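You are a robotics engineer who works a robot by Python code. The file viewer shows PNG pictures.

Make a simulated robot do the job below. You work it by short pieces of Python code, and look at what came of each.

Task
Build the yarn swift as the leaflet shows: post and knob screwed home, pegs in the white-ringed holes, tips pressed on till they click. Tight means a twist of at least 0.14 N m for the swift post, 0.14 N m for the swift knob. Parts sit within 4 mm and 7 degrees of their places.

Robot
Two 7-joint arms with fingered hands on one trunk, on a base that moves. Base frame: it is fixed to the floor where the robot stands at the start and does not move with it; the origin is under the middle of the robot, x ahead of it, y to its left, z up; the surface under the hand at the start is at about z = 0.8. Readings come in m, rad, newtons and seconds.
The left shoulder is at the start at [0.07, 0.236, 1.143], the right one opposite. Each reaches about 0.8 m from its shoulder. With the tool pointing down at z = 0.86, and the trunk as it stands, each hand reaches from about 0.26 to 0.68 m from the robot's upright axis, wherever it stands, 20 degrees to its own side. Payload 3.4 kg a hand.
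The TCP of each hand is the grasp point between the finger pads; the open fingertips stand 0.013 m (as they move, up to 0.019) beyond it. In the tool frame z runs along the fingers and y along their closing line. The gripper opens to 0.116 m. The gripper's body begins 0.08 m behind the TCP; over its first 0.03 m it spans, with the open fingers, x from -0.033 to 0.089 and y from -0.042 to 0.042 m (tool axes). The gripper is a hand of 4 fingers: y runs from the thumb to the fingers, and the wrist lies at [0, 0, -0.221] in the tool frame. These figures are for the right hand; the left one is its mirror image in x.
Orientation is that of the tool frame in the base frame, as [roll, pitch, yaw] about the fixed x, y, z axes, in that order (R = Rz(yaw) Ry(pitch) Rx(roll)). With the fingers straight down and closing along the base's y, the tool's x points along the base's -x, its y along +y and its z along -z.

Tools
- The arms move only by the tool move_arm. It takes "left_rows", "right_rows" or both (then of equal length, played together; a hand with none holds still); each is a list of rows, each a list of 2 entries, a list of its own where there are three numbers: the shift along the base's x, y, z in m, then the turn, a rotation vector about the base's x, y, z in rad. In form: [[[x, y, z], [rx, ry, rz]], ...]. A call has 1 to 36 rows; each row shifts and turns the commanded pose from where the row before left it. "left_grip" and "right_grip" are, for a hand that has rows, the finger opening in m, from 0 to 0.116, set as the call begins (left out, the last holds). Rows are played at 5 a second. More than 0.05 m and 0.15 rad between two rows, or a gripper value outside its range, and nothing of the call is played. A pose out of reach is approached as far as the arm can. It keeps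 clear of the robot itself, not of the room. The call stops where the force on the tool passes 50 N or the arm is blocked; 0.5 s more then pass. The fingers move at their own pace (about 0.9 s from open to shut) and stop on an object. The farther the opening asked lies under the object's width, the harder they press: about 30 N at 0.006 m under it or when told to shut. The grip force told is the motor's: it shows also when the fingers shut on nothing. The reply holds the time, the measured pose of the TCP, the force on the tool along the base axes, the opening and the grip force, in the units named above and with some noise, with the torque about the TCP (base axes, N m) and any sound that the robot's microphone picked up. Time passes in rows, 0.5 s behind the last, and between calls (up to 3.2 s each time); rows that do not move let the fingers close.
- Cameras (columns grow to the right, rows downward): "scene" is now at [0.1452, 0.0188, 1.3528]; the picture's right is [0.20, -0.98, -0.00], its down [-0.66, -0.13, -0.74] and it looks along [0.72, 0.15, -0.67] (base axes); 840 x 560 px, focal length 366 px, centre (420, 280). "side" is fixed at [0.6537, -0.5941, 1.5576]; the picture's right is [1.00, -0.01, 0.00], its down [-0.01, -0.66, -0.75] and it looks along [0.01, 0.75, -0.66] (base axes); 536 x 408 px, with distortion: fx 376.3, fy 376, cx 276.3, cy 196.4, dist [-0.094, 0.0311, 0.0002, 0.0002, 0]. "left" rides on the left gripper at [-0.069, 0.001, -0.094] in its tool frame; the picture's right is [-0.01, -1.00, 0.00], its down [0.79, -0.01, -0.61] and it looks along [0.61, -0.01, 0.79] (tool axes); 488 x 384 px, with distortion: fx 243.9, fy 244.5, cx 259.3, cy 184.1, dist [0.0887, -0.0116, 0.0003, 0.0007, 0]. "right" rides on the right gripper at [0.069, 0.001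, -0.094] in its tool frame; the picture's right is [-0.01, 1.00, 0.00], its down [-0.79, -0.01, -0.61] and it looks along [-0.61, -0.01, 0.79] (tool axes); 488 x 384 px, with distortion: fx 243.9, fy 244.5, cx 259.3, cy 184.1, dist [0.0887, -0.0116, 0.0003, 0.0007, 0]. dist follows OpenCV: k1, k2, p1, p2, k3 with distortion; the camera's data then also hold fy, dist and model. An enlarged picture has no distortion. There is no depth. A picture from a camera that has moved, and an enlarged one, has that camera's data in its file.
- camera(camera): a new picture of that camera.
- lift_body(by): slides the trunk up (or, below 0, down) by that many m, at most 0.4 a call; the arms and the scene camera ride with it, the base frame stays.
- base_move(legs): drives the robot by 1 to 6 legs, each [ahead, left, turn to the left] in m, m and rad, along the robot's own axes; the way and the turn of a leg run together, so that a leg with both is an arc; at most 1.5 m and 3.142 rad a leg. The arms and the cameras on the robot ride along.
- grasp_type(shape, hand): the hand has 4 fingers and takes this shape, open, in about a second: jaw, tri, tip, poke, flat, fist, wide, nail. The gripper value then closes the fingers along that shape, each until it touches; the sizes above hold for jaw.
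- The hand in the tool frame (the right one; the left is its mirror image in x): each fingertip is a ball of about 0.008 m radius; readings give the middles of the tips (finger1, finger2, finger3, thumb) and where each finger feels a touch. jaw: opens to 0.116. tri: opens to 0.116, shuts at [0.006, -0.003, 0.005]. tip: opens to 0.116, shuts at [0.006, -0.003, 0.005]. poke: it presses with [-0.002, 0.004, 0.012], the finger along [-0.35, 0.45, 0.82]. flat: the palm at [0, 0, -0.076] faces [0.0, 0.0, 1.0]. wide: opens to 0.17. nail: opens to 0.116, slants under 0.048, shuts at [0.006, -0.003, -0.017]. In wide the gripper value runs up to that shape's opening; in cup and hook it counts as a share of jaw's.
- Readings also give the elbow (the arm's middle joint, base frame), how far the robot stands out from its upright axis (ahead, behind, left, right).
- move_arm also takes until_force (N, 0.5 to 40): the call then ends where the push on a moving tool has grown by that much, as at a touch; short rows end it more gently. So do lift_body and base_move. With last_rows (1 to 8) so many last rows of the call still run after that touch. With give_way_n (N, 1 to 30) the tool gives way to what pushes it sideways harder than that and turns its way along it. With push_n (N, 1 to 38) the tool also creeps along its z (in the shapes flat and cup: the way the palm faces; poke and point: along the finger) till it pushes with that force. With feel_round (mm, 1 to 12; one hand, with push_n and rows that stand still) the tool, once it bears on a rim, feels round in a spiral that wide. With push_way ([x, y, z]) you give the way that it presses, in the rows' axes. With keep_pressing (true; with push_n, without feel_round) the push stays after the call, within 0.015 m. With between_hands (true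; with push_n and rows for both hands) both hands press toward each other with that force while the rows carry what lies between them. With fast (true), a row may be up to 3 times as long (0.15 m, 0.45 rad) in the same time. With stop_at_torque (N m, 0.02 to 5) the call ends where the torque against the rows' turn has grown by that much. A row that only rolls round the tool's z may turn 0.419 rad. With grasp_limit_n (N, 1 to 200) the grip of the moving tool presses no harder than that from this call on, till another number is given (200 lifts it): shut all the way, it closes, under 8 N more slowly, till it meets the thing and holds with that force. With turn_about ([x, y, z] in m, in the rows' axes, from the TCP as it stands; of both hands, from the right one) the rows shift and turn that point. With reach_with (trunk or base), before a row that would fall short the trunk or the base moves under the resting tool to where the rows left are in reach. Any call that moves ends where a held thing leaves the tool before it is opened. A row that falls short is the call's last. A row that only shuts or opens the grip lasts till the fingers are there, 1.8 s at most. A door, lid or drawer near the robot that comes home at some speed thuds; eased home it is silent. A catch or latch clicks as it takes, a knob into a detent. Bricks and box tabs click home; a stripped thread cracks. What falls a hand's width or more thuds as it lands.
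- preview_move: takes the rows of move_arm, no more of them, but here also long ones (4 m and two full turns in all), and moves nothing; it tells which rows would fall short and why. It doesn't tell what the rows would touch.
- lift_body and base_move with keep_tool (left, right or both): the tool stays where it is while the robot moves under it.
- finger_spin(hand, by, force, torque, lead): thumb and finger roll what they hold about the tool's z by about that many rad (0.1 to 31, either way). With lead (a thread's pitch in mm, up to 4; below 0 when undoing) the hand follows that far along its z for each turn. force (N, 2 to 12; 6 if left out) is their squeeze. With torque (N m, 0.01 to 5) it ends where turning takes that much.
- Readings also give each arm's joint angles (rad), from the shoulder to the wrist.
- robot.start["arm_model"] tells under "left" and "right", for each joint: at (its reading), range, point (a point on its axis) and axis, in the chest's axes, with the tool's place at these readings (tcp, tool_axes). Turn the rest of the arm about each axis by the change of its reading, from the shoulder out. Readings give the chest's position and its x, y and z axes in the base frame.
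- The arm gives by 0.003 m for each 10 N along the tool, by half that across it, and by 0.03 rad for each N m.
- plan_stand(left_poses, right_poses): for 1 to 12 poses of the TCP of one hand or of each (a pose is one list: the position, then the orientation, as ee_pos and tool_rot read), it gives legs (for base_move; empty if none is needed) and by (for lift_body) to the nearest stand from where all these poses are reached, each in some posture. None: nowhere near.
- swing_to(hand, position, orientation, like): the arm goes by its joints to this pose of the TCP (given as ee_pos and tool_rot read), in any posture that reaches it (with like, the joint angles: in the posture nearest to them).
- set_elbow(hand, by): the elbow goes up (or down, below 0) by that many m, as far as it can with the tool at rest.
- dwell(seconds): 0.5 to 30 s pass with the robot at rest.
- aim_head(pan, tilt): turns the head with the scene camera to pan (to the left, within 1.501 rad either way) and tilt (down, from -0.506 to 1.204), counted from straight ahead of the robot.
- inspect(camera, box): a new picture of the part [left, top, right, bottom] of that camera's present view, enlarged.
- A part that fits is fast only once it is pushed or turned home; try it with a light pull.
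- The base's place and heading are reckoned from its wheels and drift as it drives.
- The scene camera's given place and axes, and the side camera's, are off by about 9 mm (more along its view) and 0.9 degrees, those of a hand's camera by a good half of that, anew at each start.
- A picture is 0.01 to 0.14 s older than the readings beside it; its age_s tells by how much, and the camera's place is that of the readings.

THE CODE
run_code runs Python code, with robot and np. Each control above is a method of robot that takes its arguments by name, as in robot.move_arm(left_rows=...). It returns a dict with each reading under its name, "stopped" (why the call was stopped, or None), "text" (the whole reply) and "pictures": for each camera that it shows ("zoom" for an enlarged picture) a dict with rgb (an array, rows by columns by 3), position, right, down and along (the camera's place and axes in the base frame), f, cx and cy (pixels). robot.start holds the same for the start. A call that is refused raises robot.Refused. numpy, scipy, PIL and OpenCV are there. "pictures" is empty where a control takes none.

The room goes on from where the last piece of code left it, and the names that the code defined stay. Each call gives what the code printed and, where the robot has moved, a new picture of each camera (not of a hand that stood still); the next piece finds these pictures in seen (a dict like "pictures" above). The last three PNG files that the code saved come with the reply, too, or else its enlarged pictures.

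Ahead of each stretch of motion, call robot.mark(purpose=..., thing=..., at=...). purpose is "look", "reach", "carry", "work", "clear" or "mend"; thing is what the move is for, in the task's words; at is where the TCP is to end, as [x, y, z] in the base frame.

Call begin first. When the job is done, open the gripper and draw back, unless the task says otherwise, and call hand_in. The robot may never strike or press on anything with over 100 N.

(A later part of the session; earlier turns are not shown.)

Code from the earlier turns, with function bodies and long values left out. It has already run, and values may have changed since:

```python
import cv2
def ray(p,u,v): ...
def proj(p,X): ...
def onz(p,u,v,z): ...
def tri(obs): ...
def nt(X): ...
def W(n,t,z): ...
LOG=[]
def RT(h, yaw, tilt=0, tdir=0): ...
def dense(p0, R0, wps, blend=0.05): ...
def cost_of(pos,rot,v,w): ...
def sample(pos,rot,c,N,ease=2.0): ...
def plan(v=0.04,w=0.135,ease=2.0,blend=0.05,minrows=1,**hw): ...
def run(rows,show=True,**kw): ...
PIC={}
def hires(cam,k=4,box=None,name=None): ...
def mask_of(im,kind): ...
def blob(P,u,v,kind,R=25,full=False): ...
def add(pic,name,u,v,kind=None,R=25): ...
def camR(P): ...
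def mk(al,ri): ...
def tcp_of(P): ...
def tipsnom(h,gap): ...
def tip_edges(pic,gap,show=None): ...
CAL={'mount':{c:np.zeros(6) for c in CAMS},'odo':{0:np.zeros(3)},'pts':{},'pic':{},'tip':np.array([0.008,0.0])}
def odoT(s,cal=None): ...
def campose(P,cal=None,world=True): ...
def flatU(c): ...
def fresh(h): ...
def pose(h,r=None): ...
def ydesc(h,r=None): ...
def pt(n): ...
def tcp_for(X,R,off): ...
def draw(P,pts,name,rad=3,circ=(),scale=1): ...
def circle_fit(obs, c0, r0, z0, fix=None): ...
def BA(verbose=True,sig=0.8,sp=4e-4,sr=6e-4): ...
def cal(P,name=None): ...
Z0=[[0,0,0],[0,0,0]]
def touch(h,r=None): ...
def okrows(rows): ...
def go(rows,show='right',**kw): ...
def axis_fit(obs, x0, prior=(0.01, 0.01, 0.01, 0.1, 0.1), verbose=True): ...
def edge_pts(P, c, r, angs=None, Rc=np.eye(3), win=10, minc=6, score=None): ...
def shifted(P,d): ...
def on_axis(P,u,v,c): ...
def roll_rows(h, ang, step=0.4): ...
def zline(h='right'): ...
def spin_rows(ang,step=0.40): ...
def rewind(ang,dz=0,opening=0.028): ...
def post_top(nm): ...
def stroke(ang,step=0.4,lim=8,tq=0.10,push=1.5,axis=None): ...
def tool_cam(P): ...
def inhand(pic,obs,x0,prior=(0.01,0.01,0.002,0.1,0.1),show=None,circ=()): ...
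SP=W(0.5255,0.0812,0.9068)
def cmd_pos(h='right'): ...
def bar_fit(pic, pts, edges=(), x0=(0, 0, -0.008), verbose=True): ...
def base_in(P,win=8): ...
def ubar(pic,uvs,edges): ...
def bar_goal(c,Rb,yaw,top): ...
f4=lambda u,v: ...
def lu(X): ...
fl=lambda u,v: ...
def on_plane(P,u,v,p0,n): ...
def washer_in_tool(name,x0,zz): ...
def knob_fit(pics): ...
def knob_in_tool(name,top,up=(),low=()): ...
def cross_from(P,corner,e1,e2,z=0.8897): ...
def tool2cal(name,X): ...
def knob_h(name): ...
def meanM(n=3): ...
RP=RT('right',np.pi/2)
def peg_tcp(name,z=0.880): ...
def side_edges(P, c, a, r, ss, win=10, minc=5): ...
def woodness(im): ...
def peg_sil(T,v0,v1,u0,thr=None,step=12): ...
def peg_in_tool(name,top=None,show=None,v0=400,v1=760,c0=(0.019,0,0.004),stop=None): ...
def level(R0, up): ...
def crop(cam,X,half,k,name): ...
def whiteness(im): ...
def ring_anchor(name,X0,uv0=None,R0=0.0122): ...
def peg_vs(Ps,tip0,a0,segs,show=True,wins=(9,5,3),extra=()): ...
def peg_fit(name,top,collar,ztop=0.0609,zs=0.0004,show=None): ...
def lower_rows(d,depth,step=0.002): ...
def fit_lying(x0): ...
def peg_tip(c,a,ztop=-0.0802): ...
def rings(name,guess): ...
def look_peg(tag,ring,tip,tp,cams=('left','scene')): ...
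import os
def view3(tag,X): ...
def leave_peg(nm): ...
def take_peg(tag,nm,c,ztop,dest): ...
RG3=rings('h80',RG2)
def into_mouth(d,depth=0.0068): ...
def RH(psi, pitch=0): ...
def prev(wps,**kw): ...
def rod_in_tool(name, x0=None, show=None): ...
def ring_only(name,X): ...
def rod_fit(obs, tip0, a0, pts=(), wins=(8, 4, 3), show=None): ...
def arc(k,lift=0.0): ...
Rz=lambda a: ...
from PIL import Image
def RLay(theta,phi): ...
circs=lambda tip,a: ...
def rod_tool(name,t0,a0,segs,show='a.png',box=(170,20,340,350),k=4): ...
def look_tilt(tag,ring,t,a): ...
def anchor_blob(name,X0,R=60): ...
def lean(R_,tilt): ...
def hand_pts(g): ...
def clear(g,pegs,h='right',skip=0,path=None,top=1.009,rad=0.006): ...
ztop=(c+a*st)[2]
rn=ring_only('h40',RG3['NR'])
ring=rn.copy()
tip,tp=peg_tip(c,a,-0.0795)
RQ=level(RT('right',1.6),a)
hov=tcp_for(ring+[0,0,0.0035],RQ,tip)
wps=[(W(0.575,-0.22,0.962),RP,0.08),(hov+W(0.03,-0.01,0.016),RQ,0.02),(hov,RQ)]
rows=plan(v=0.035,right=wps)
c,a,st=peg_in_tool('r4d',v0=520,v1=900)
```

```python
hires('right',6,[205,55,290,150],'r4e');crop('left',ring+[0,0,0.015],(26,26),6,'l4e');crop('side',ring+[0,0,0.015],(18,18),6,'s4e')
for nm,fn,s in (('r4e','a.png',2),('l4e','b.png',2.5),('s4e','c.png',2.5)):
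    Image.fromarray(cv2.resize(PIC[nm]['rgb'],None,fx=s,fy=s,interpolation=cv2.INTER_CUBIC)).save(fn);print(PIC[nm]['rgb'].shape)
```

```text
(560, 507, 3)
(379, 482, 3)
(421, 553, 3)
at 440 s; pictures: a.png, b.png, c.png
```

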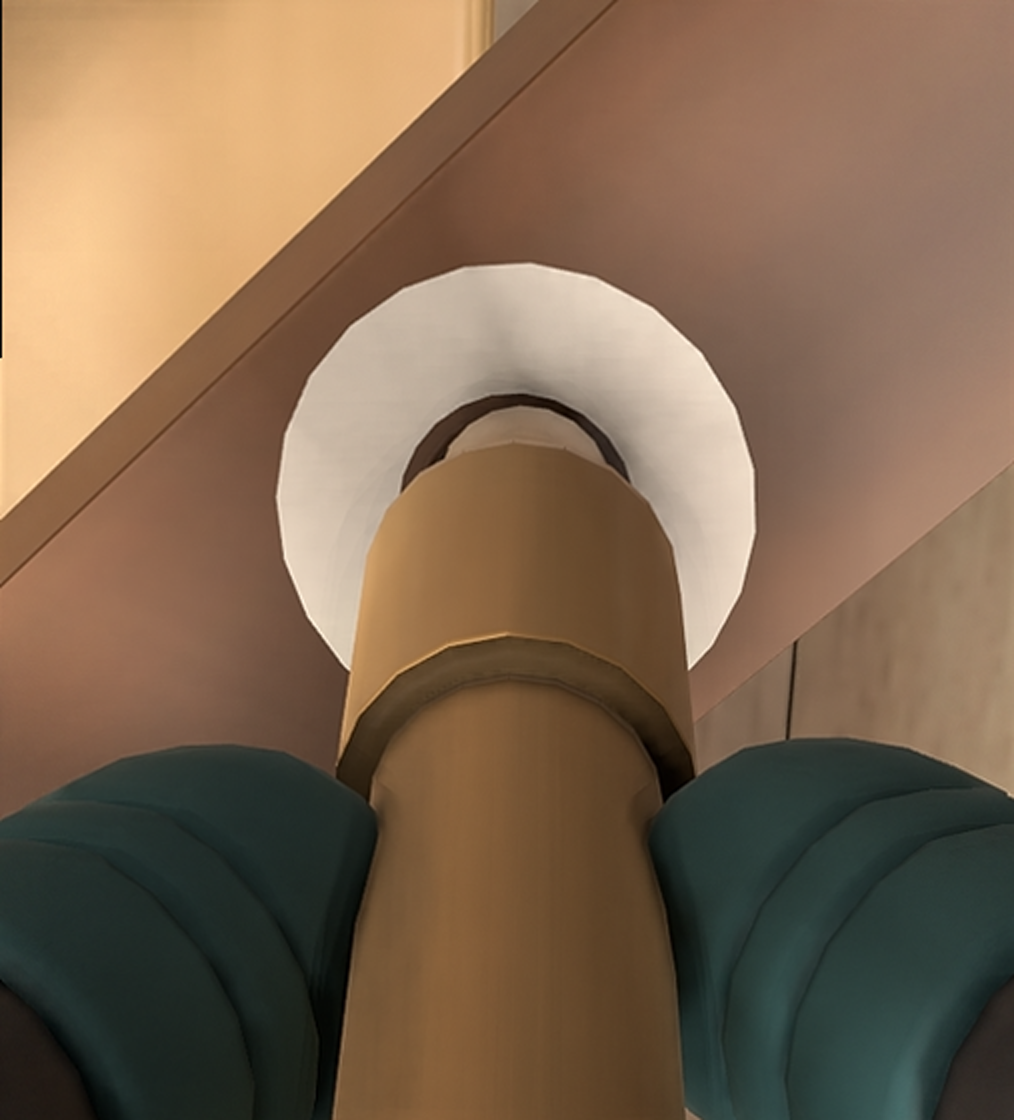

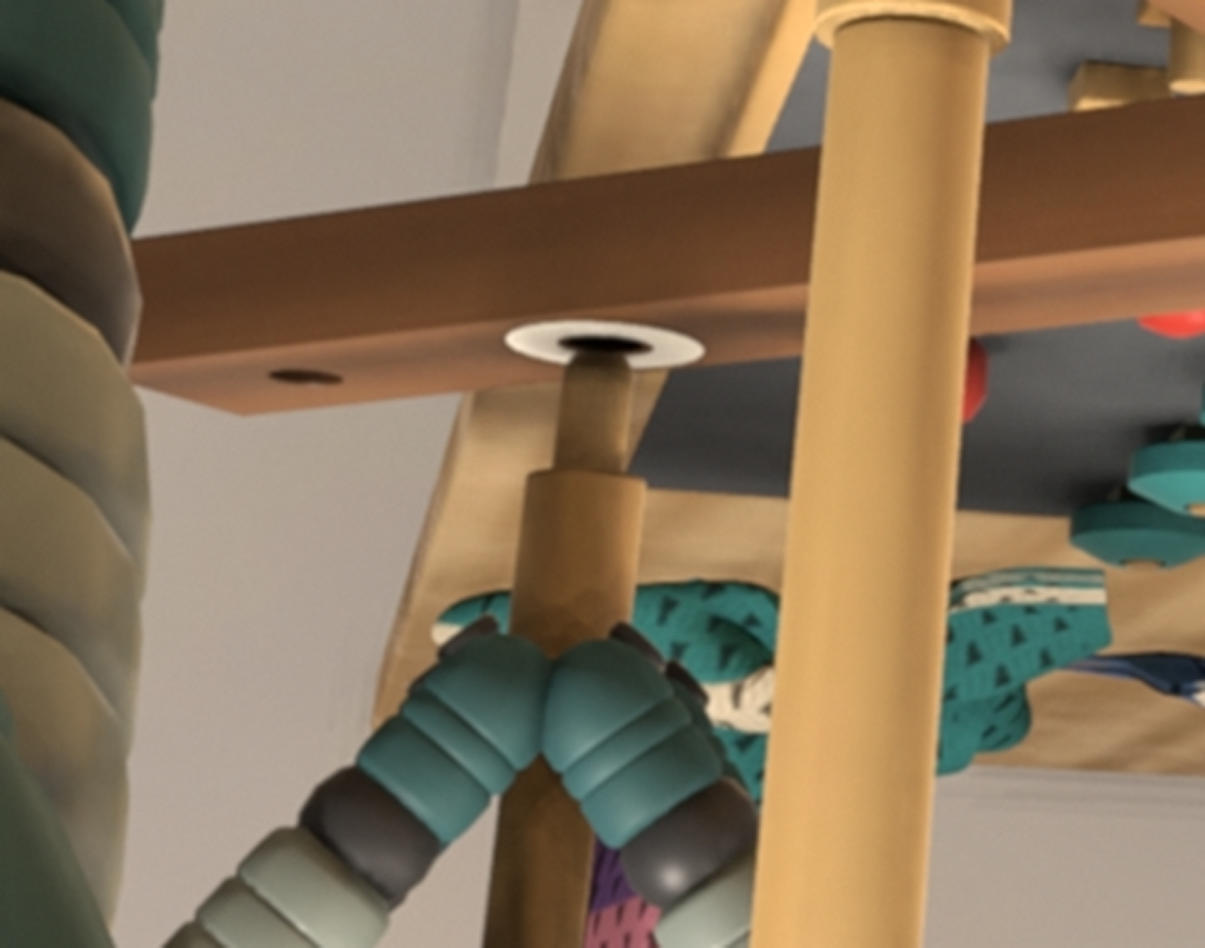

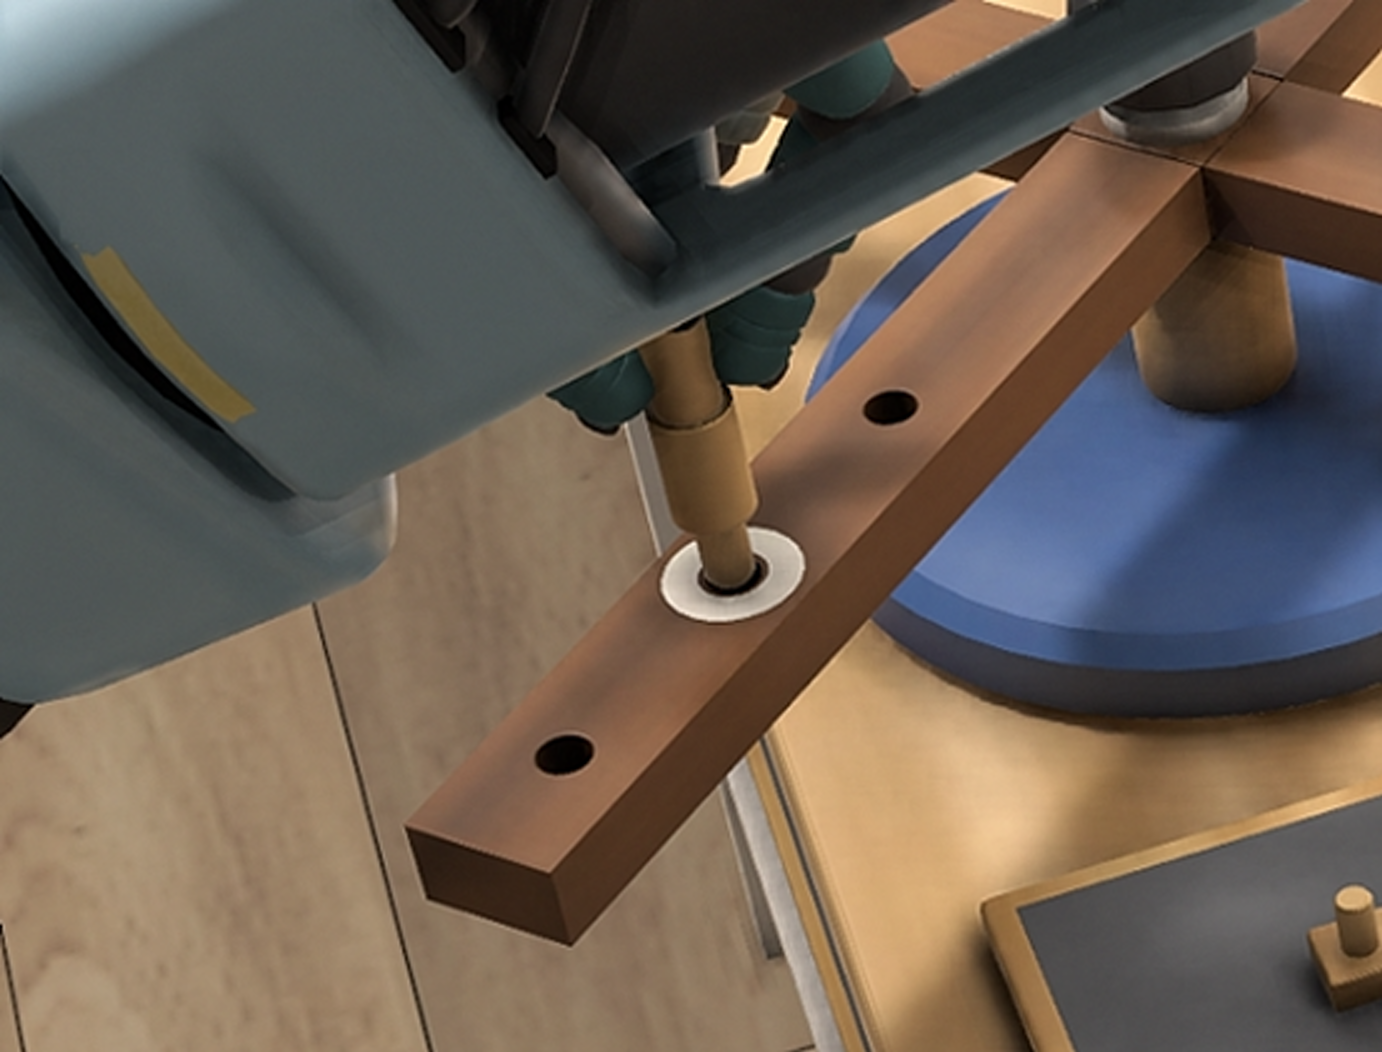

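```python
Pr,_=ring_anchor('r4e',ring)
def anchor_uv(name,X0,uv):
    P=cal(name);d=ray(P,*uv);o=np.array(P['position']);X=o+d*((X0-o)@d);print('  ',name,'shift',nt(X-X0));return dict(P,position=o+X0-X)
sc_=lambda L,s:[((u+.5)/s-.5,(v+.5)/s-.5) for u,v in L]
Pl=anchor_uv('l4e',ring,sc_([(605,344)],2.5)[0]);Ps_=anchor_uv('s4e',ring,sc_([(733,574)],2.5)[0])
obs=[(Pr,'c',0.0015,0.0044,sc_([(520,406),(470,421),(570,420)],2)),(Pr,'c',0.016,0.0073,sc_([(516,442),(440,463),(595,462)],2)),
 (Pr,'l',0,0.0073,sc_([(362,590),(348,690),(680,590),(690,690)],2)),(Pr,'l',0,0.006,sc_([(353,930),(334,1110),(675,930),(685,1110)],2)),
 (Pl,'l',0,0.0044,sc_([(563,380),(555,460),(633,380),(628,460)],2.5)),(Pl,'l',0,0.0073,sc_([(526,485),(513,590),(645,490),(637,585)],2.5)),(Pl,'p',0.016,0,sc_([(586,480)],2.5)),
 (Ps_,'l',0,0.0044,sc_([(698,545),(703,568),(750,535),(756,562)],2.5)),(Ps_,'l',0,0.0073,sc_([(652,430),(672,510),(738,420),(757,500)],2.5))]
x=axis_fit(obs,np.r_[ring+[0,0,0.001],0,0]);print(nt(x[:3]-ring))
```

```text
r4e ring [ 0.4127 -0.0193  0.8897] r 0.0124 inl 31 / 32
   l4e shift [-0.0021 -0.0003  0.001 ]
   s4e shift [-0.0012  0.0005  0.0004]
 fit ntz [ 0.4143 -0.0209  0.8912] tilt n,t [-0.005   0.0062] +- [0.1 0.1 0.2 4.3 9.3] res mm 0.54
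[-0.0002 -0.0021  0.0015]
at 440 s; pictures: none, as the robot has not moved
```

```python
d=W(0.0004,0.0018,0);p0=pose('right')[0]
rows={'right_rows':[[list(d*0.6),[0,0,0]],[list(d*0.4),[0,0,0]],Z0]+[[[0,0,-0.0014],[0,0,0]]]*4}
r=go(rows,until_force=2.0);touch('right');print('sank',nt(p0-pose('right')[0]))
def view4(tag,X,cams=('right','left','side'),half=20):
    ims=[]
    for cm in cams:
        P=crop(cm,X,(half,half),6,cm[0]+cm[1]+tag);Q=P['rgb'];u,v=proj(cal(cm[0]+cm[1]+tag),X).astype(int)
        hw=int(0.034*P['f']/np.linalg.norm(X-P['position']))
        Q=np.pad(Q,((600,600),(600,600),(0,0)))[v+600-hw:v+600+hw,u+600-hw:u+600+hw]
        if cm=='left': Q=Q[::-1,::-1]
        ims.append(cv2.resize(Q,(480,480),interpolation=cv2.INTER_CUBIC))
    Image.fromarray(np.hstack(ims)).save('a.png')
view4('4f',ring+[0,0,0.01])
```

```text
rows 7
t 441.5 stopped: None
  >> right joints allow a turn about the tool's z of: [1.92, -5.061]
  right ntz [0.4116 0.0011 0.9423] ytilt [ 1.605 -0.012  0.004] F [0.2, 0.6, 1.4] M [-0.01, 0.01, 0.0] gap 0.0052 grip 4.4 q [ 2.07  0.65 -1.9   2.42 -1.31  1.27  2.04]
  tips [[0.019, 0.0103, 0.005], [-0.0194, 0.0056, 0.0046], [-0.0193, -0.0067, 0.0041], [0.019, -0.0131, 0.0049]] | ['right_touch: [[0.0201, 0.0045, 0.0056], -, -, [0.0199, -0.0081, 0.0048]]']
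sank [-0.0023 -0.0019  0.0027]
at 442 s; pictures: scene, right, side, a.png
```

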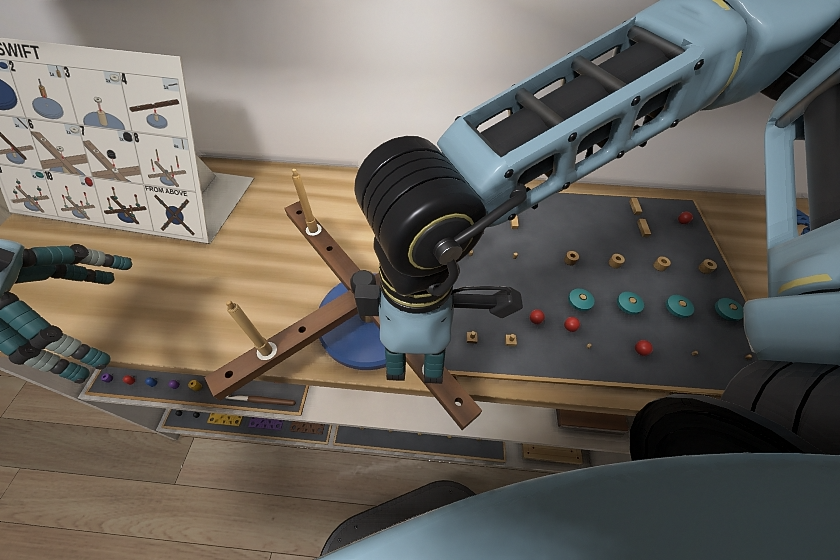

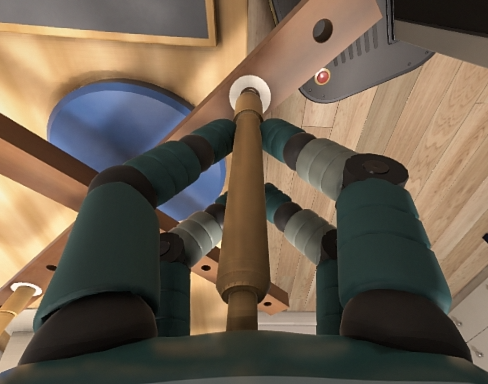

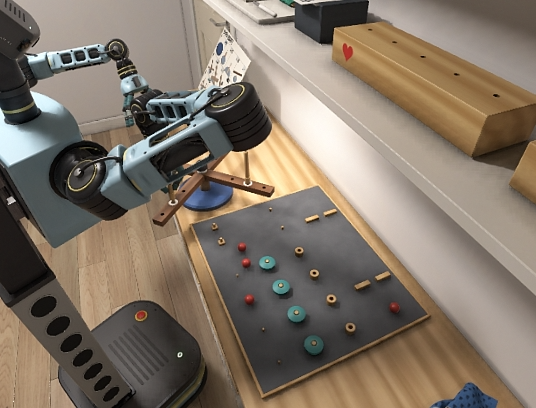

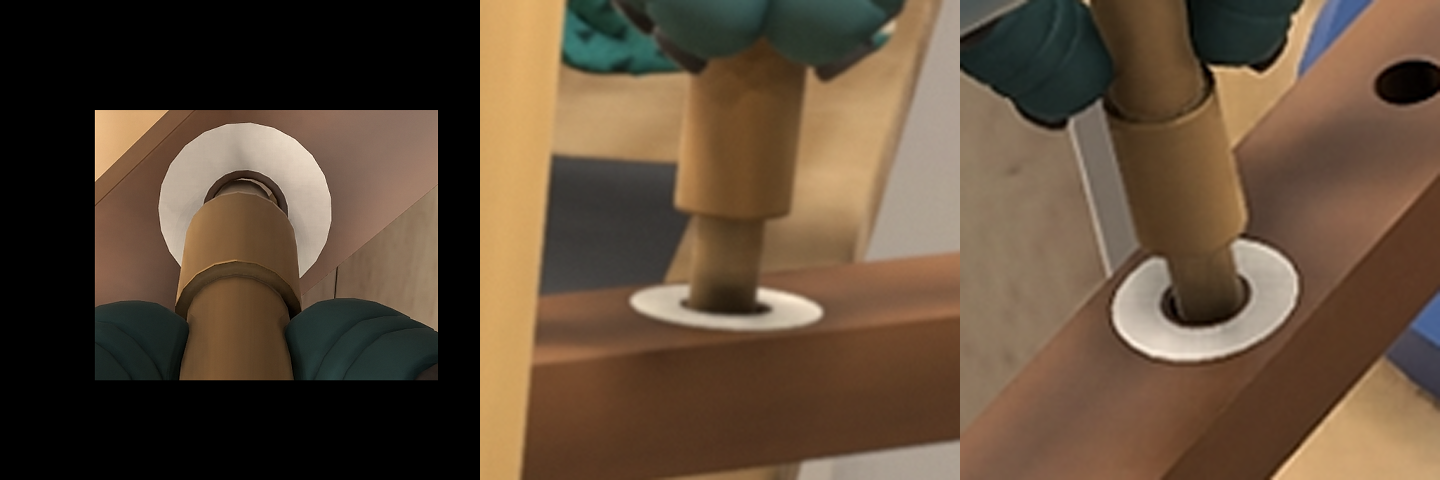

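```python
p0=pose('right')[0]
r=go({'right_rows':[[[0,0,-0.0026],[0,0,0]]]*5},until_force=2.5);touch('right');print('sank',nt(p0-pose('right')[0]))
view4('4g',ring+[0,0,0.01])
```

```text
rows 5
t 442.9 stopped: None
  >> right joints allow a turn about the tool's z of: [1.92, -5.061]
  right ntz [0.412  0.0009 0.9271] ytilt [ 1.605 -0.012  0.004] F [-0.8, 0.2, -0.2] M [-0.02, -0.02, -0.02] gap 0.0052 grip 4.3 q [ 2.04  0.64 -1.93  2.42 -1.36  1.24  2.06]
  tips [[0.019, 0.0103, 0.005], [-0.0194, 0.0056, 0.0046], [-0.0193, -0.0067, 0.0041], [0.019, -0.0131, 0.0049]] | ['right_touch: [[0.0199, 0.0041, 0.0047], -, -, [0.0198, -0.008, 0.0047]]']
sank [-0.     -0.0004  0.0139]
at 443 s; pictures: scene, right, side, a.png
```

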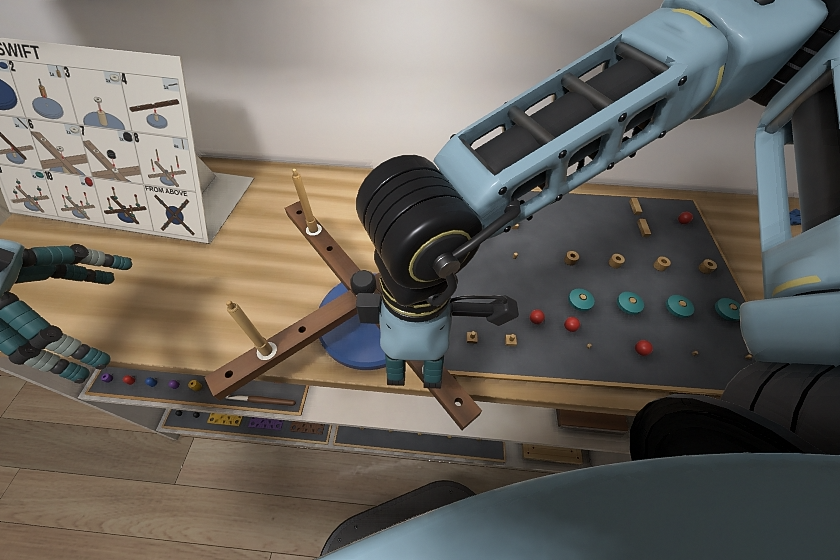

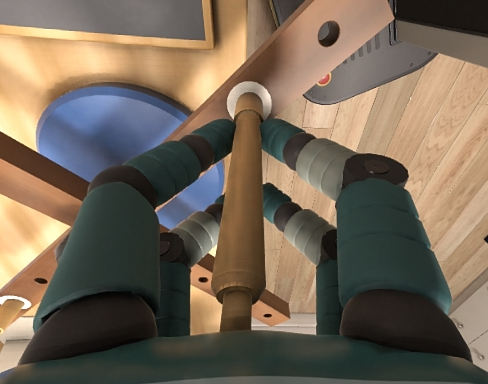

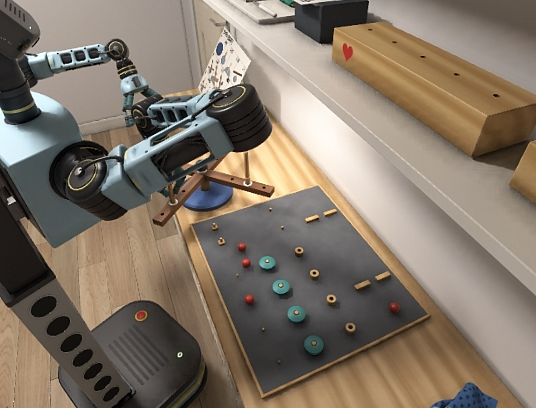

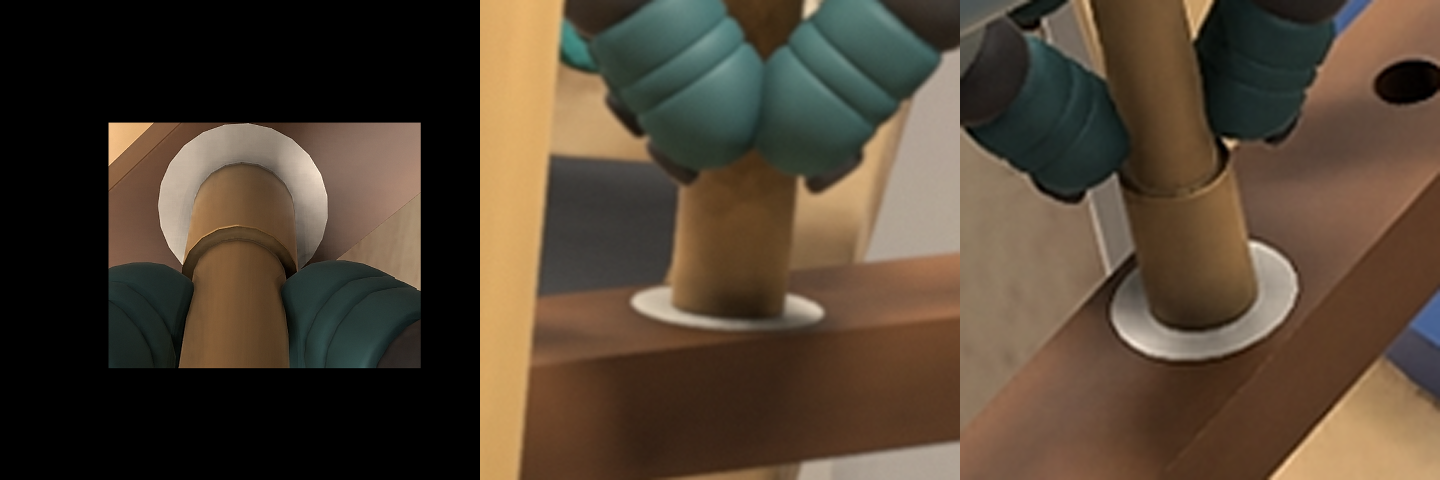

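```python
print([k for k in PIC if not k[0] in 'rlh'][:60]);print([k for k in PIC][:30])
P=hires('scene',6,[0,150,215,240],'leaf9');Image.fromarray(P['rgb']).save('a.png')
P=hires('scene',6,[520,275,760,365],'discs');Image.fromarray(P['rgb']).save('b.png')
P=hires('side',6,[225,230,345,365],'discs_s');Image.fromarray(P['rgb']).save('c.png')
print(os.listdir('.')[:5],[f for f in os.listdir('.') if 'zoom' not in f and f.endswith('png')][:60])
```

```text
['s0', 's1', 's2', 't1', 't2', 's40', 's60', 's64', 's90', 'sNow', 'sq1', 's4e', 'si4f', 'si4g']
['r0', 's0', 'h0', 'r1', 'l1', 'h1leaf', 'h1', 's1', 'l2', 'h2', 'l3', 'h2leaf', 'h3', 'r2', 'h3leaf', 'l4', 'r3', 'r3b', 'l5', 's2', 'r4', 'r5', 'l6', 'h4', 'l7', 'h5', 'r5w', 'l8', 'r6', 'l9']
['now.json', 'a5.png', '.link', 's0.png', 'now_scene.png'] ['a5.png', 's0.png', 'now_scene.png', 'a3.png', 'leaf.png', 'a.png', 'v1.png', 'h0.png', 'c.png', 'v2.png', 'z3.png', 'z1.png', 'a4.png', 'v3.png', 'z2.png', 'now_right.png', 'now_side.png', 'r0.png', 'b.png']
at 443 s; pictures: a.png, b.png, c.png
```

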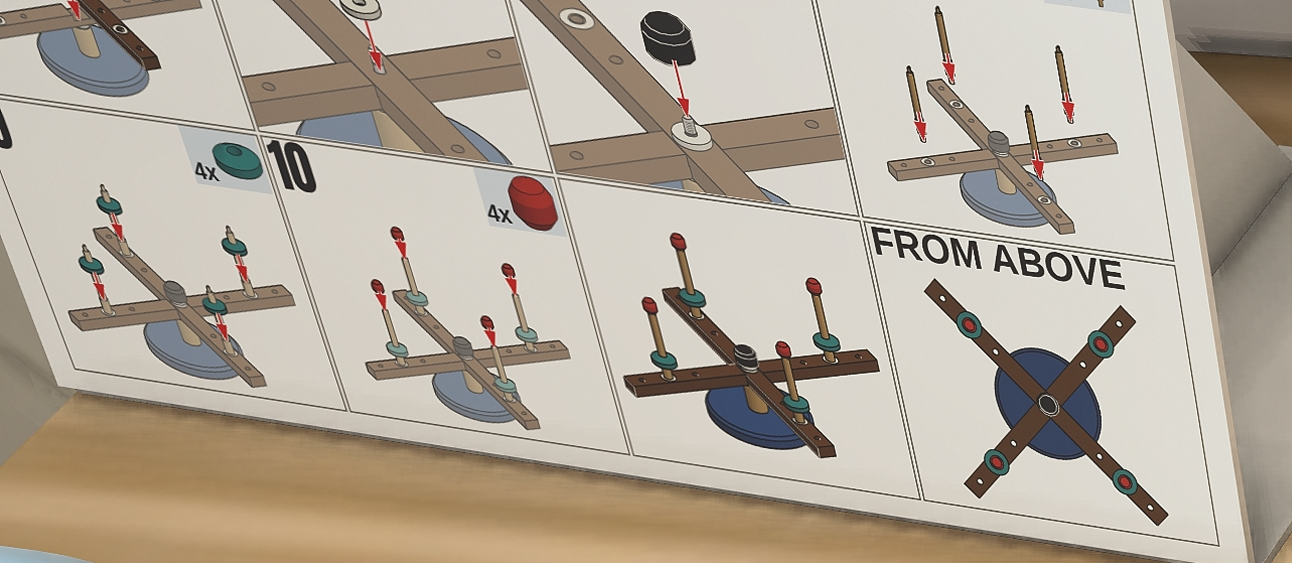

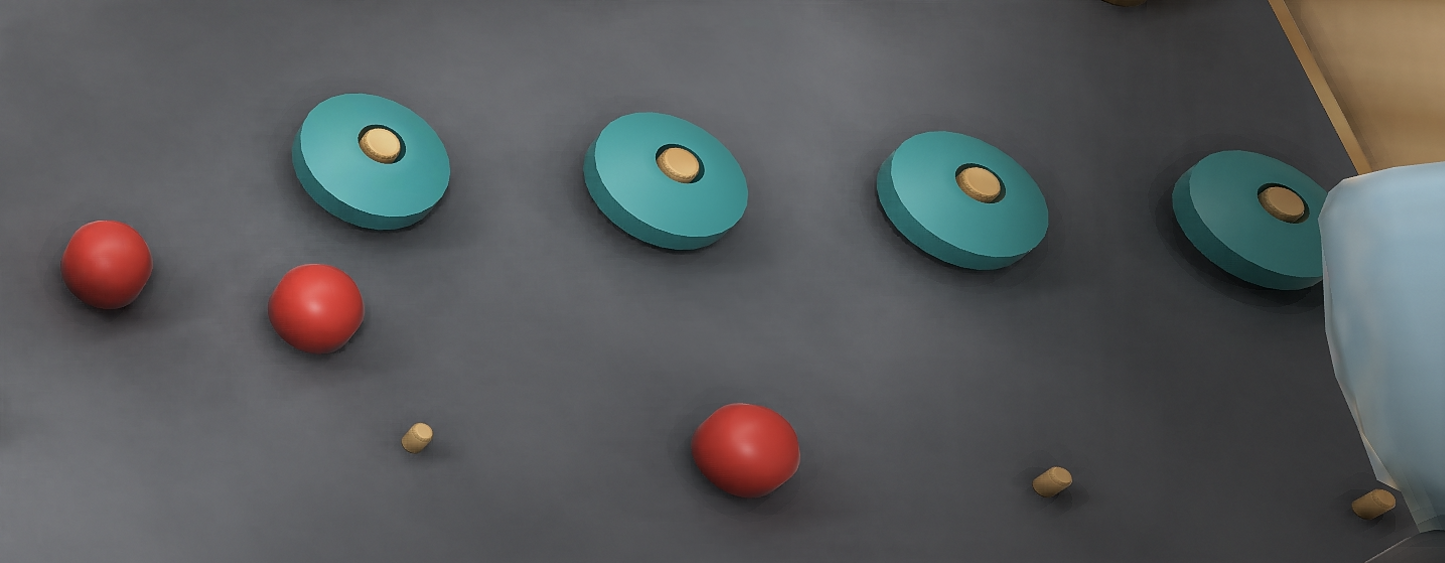

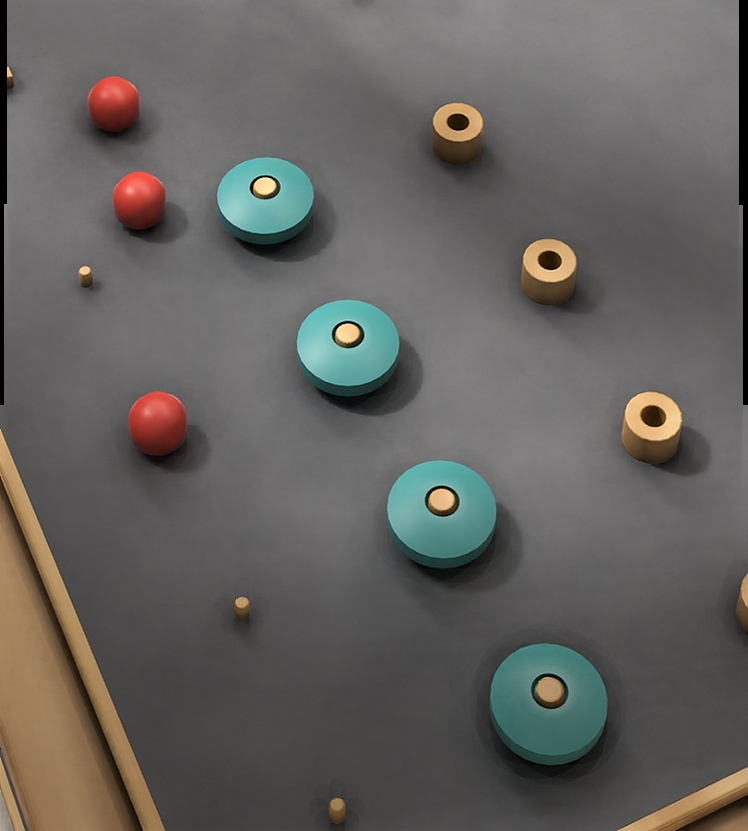

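```python
Ph=cal('discs');Ps_=cal('discs_s')
print([k for k in CAL['pts']])
D={k:pt(k) for k in CAL['pts'] if k.startswith('d') and len(k)==2};print({k:nt(v) for k,v in D.items()})
X,res=tri([(Ph,679,163),(Ps_,348,334)]);print('pin top d2',nt(X),res)
x,res=circle_fit([(Ph,[(650,113),(748,190),(695,237),(594,160),(620,208),(715,135)]),(Ps_,[(348,300),(297,343),(399,346),(348,386)])],X,0.02,0.822);print('rim top',nt(x[:3]),x[3],res)
xb,res=circle_fit([(Ph,[(680,250),(584,178),(615,224)]),(Ps_,[(348,396),(320,388),(378,386)])],x,x[3],0.815,fix=[3]);print('rim bottom',nt(xb[:3]),xb[3],res)
xh,res=circle_fit([(Ph,[(656,160),(704,168),(677,144),(684,183)]),(Ps_,[(332,334),(364,334),(348,321),(348,348)])],X,0.0064,0.827);print('hole',nt(xh[:3]),xh[3],res)
for nm,fn in (('discs','a.png'),('discs_s','b.png')): draw(cal(nm),[],fn,circ=[(x[:3],x[3]),(xb[:3],xb[3]),(xh[:3],xh[3])])
P=hires('side',2,None,'sAll');Image.fromarray(P['rgb']).save('c.png')
```

```text
['L1', 'L2', 'L3', 'L5', 'L6', 'L7', 'U1', 'U2', 'U3', 'U4', 'U5', 'U6', 'U7', 'd1', 'd2', 'd3', 'd4', 'peg1', 'peg2', 'peg3', 'peg4', 'pinA', 'pinB', 'pinC', 'pinD', 'pinE', 'pinW', 'post', 'stud', 'studB', 'studfoot', 'studfootB', 'tip1', 'tip2', 'tip3', 'tip4', 'wfar', 'wnear']
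{'d1': array([ 0.5784, -0.2631,  0.8276]), 'd2': array([ 0.5773, -0.3429,  0.8277]), 'd3': array([ 0.5765, -0.423 ,  0.8275]), 'd4': array([ 0.5755, -0.5032,  0.8274])}
pin top d2 [ 0.578  -0.3425  0.8265] [0.00032891690700492473, 0.0003289169070050225]
rim top [ 0.5779 -0.3428  0.8214] 0.02017651729118074 0.78
rim bottom [ 0.5777 -0.3426  0.8151] 0.020176513254698228 0.44
hole [ 0.5779 -0.3428  0.8265] 0.006284722825337368 0.4
at 443 s; pictures: a.png, b.png, c.png
```

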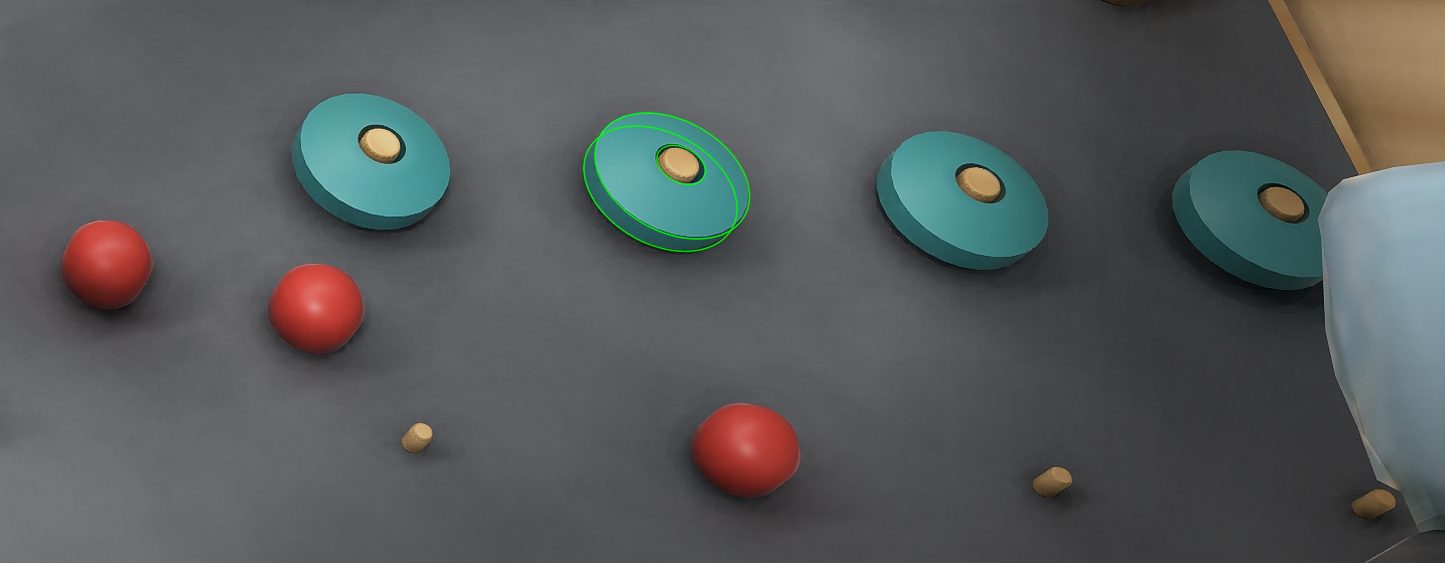

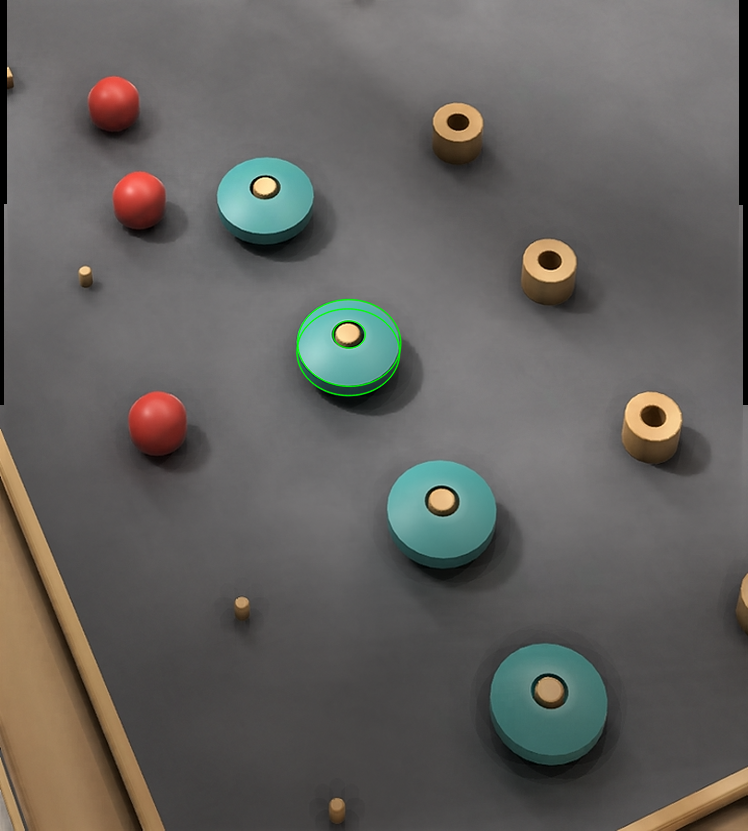

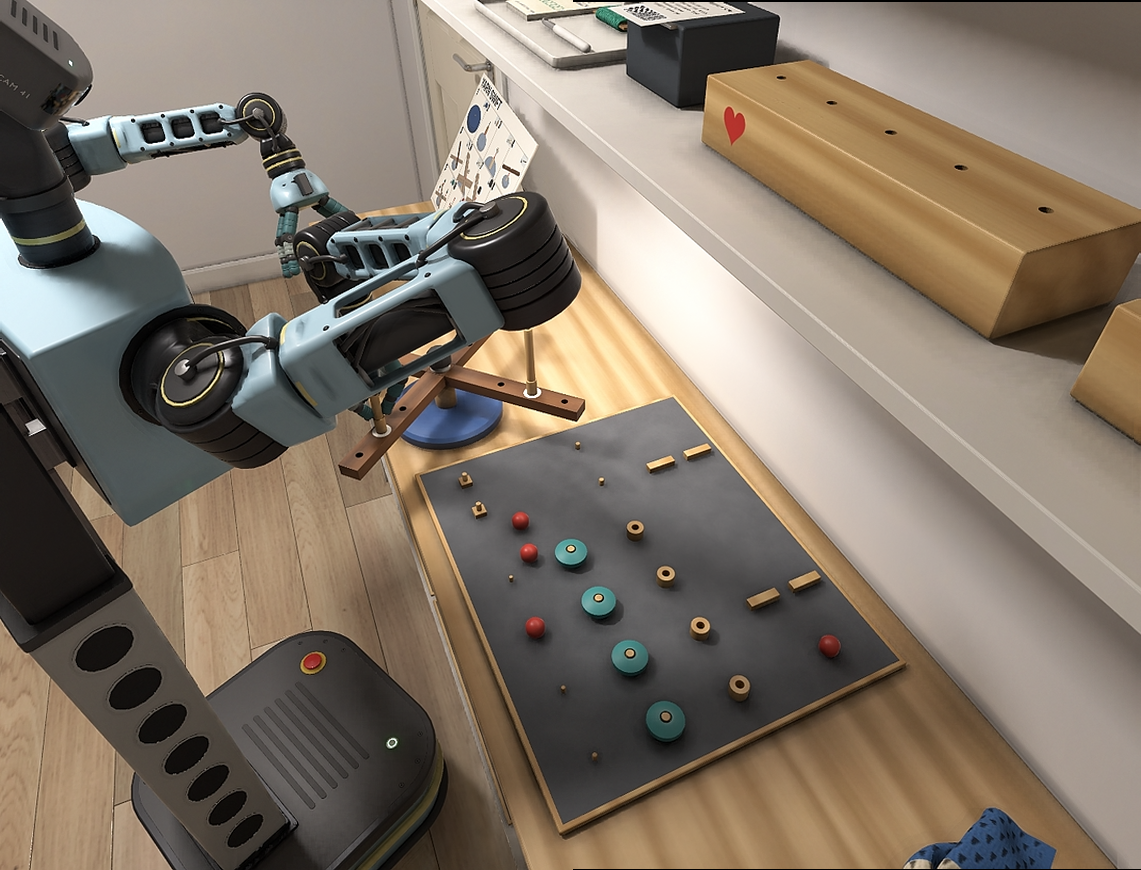

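```python
for L_ in LOG[-60:]:
    if 'right_elbow' in L_ and L_['right_ee_pos'][2]>0.925: print(L_['clock'],nt(L_['right_ee_pos']),'elbow',nt(L_['right_elbow']),np.round(L_['right_joint angles'],2),round(L_['chest position'][2],3))
print([k for k in PIC if 'leaf' in k], nt(cal('sAll')['position']), nt(cal('discs')['position']))
Sx=cal('sAll')
for uv in ((500,80),(700,242),(1141,617),(700,222),(1141,583)):
    print(uv,[np.round(nt(onz(Sx,*uv,z_)),3).tolist() for z_ in (1.25,1.29,1.31)])
```

```text
320.0 [ 0.6669 -0.228   0.9398] elbow [ 0.4486 -0.4438  1.1347] [ 1.24  1.43 -1.17  1.89 -1.59  1.66  0.87] 1.147
323.6 [0.6356 0.2035 0.9684] elbow [ 0.5067 -0.0698  1.1548] [ 1.56 -0.07 -1.36  0.75 -1.71  1.72  1.05] 1.151
326.6 [0.6338 0.201  0.9519] elbow [ 0.5095 -0.0756  1.1479] [ 1.53 -0.05 -1.38  0.78 -1.72  1.69  1.06] 1.151
338.5 [ 0.6656 -0.2972  0.9332] elbow [ 0.406  -0.4683  1.1471] [ 1.2   1.61 -1.18  1.87 -1.56  1.59  0.68] 1.144
342.6 [0.6334 0.2016 0.9478] elbow [ 0.5162 -0.0861  1.1313] [ 1.5  -0.02 -1.31  0.86 -1.8   1.7   1.09] 1.145
344.5 [0.6345 0.1989 0.9416] elbow [ 0.5167 -0.0888  1.1285] [ 1.48 -0.   -1.31  0.88 -1.8   1.69  1.09] 1.145
350.9 [0.6328 0.1983 0.9312] elbow [ 0.5187 -0.0901  1.1225] [ 1.47  0.   -1.32  0.9  -1.8   1.68  1.1 ] 1.145
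351.7 [0.6329 0.1976 0.9269] elbow [ 0.5172 -0.0876  1.1209] [ 1.46  0.   -1.32  0.9  -1.8   1.67  1.1 ] 1.145
352.6 [0.6341 0.198  0.9335] elbow [ 0.5166 -0.0883  1.1232] [ 1.47  0.01 -1.32  0.9  -1.8   1.68  1.1 ] 1.145
362.2 [ 0.6612 -0.3794  0.9332] elbow [ 0.3684 -0.4813  1.1661] [ 1.15  1.77 -1.19  1.77 -1.5   1.52  0.44] 1.146
367.1 [0.4175 0.2127 0.9462] elbow [ 0.5097 -0.0744  1.1416] [ 1.55 -0.05 -1.48  1.51 -1.58  1.67  1.66] 1.144
368.9 [0.4197 0.2126 0.9392] elbow [ 0.5134 -0.0777  1.1385] [ 1.54 -0.05 -1.49  1.51 -1.59  1.66  1.65] 1.144
370.3 [0.4198 0.2124 0.9265] elbow [ 0.5107 -0.0736  1.1358] [ 1.52 -0.04 -1.51  1.51 -1.61  1.64  1.65] 1.144
371.3 [0.4204 0.2116 0.9302] elbow [ 0.5137 -0.0765  1.1361] [ 1.53 -0.04 -1.51  1.52 -1.61  1.65  1.65] 1.144
387.2 [0.6674 0.048  0.9359] elbow [ 0.5503 -0.2346  1.1189] [ 1.46  0.56 -1.36  1.45 -1.68  1.7   0.47] 1.14
416.9 [ 0.6135 -0.0171  0.9826] elbow [ 0.5332 -0.2261  1.2399] [ 2.02  0.49 -1.97  1.91 -1.6   1.78 -2.2 ] 1.138
418.8 [ 0.6092 -0.0166  0.9773] elbow [ 0.5359 -0.2239  1.2378] [ 2.02  0.48 -1.97  1.91 -1.6   1.78 -2.19] 1.138
420.1 [ 0.6104 -0.0166  0.9655] elbow [ 0.5364 -0.2222  1.2349] [ 2.    0.48 -1.99  1.92 -1.62  1.76 -2.18] 1.138
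421.6 [ 0.6107 -0.0181  0.9655] elbow [ 0.5364 -0.2222  1.2349] [ 2.    0.48 -1.98  1.92 -1.62  1.76 -2.17] 1.138
434.9 [ 0.6607 -0.4583  0.9313] elbow [ 0.3575 -0.4836  1.1043] [ 2.18  1.84 -1.98  1.59 -1.73  1.75  0.19] 1.14
439.8 [ 0.4107 -0.0003  0.946 ] elbow [ 0.5303 -0.2751  1.2419] [ 2.06  0.67 -1.87  2.42 -1.3   1.29  2.04] 1.141
441.5 [0.4116 0.0011 0.9423] elbow [ 0.5308 -0.2734  1.2412] [ 2.07  0.65 -1.9   2.42 -1.31  1.27  2.04] 1.142
442.9 [0.412  0.0009 0.9271] elbow [ 0.5329 -0.2674  1.2397] [ 2.04  0.64 -1.93  2.42 -1.36  1.24  2.06] 1.142
['h1leaf', 'h2leaf', 'h3leaf', 'h60leaf', 'leaf9'] [ 0.3434 -0.8111  1.5641] [ 0.2417 -0.0086  1.329 ]
(500, 80) [[0.681, 0.167, 1.25], [0.638, 0.042, 1.29], [0.616, -0.02, 1.31]]
(700, 242) [[0.683, -0.32, 1.25], [0.64, -0.382, 1.29], [0.619, -0.414, 1.31]]
(1141, 617) [[0.676, -0.735, 1.25], [0.634, -0.745, 1.29], [0.613, -0.75, 1.31]]
(700, 222) [[0.703, -0.288, 1.25], [0.657, -0.354, 1.29], [0.635, -0.388, 1.31]]
(1141, 583) [[0.695, -0.722, 1.25], [0.65, -0.733, 1.29], [0.628, -0.739, 1.31]]
at 443 s; pictures: none, as the robot has not moved
```

```python
def polar(X): d=nt(X)-nt(SP);return np.degrees(np.arctan2(d[1],d[0]))%360,np.hypot(d[0],d[1])
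def turn_path(X,deg,dz=0,n=10,yawdeg=0):
    # X: point on the peg axis; the hand carries it round the spindle
    p,R=pose('right');out=[]
    for k in np.linspace(0,1,n+1)[1:]:
        Xk=SP+Rz(np.radians(deg*k))@(X-SP)+[0,0,dz*k];Q=Rz(np.radians(yawdeg*k))
        out.append((Xk+Q@(p-X),Q@R,0.003))
    return out
print({k:np.round(polar(v),3) for k,v in RG3.items()})
wps=turn_path(ring,-28,0.0005)
robot.mark(purpose='work',thing='swift arms',at=[float(v) for v in wps[-1][0]])
r=go(plan(v=0.011,ease=3,right=wps));touch('right')
RGA={k:SP+Rz(np.radians(-28))@(v-SP) for k,v in RG3.items()}
P=crop('scene',SP+[0,0,0.02],(190,140),2,'hA');draw(cal('hA'),list(RGA.values()),'a.png')
```

```text
{'FL': array([41.905,  0.15 ]), 'FR': array([311.984,   0.15 ]), 'NL': array([131.758,   0.151]), 'NR': array([221.985,   0.15 ])}
rows 10
t 445.5 stopped: None
  >> right joints allow a turn about the tool's z of: [1.92, -5.236]
  right ntz [0.3776 0.0657 0.9283] ytilt [ 1.604 -0.012  0.002] F [-1.0, 0.4, -0.8] M [0.01, -0.01, 0.0] gap 0.0051 grip 4.7 q [ 1.99  0.34 -1.84  2.24 -1.32  1.23  2.19]
  tips [[0.019, 0.0103, 0.005], [-0.0194, 0.0056, 0.0046], [-0.0193, -0.0067, 0.0041], [0.019, -0.0131, 0.0049]] | ['right_touch: [[0.0199, 0.0034, 0.0057], -, -, [0.0203, -0.0083, 0.0053]]']
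at 446 s; pictures: scene, right, side, a.png
```

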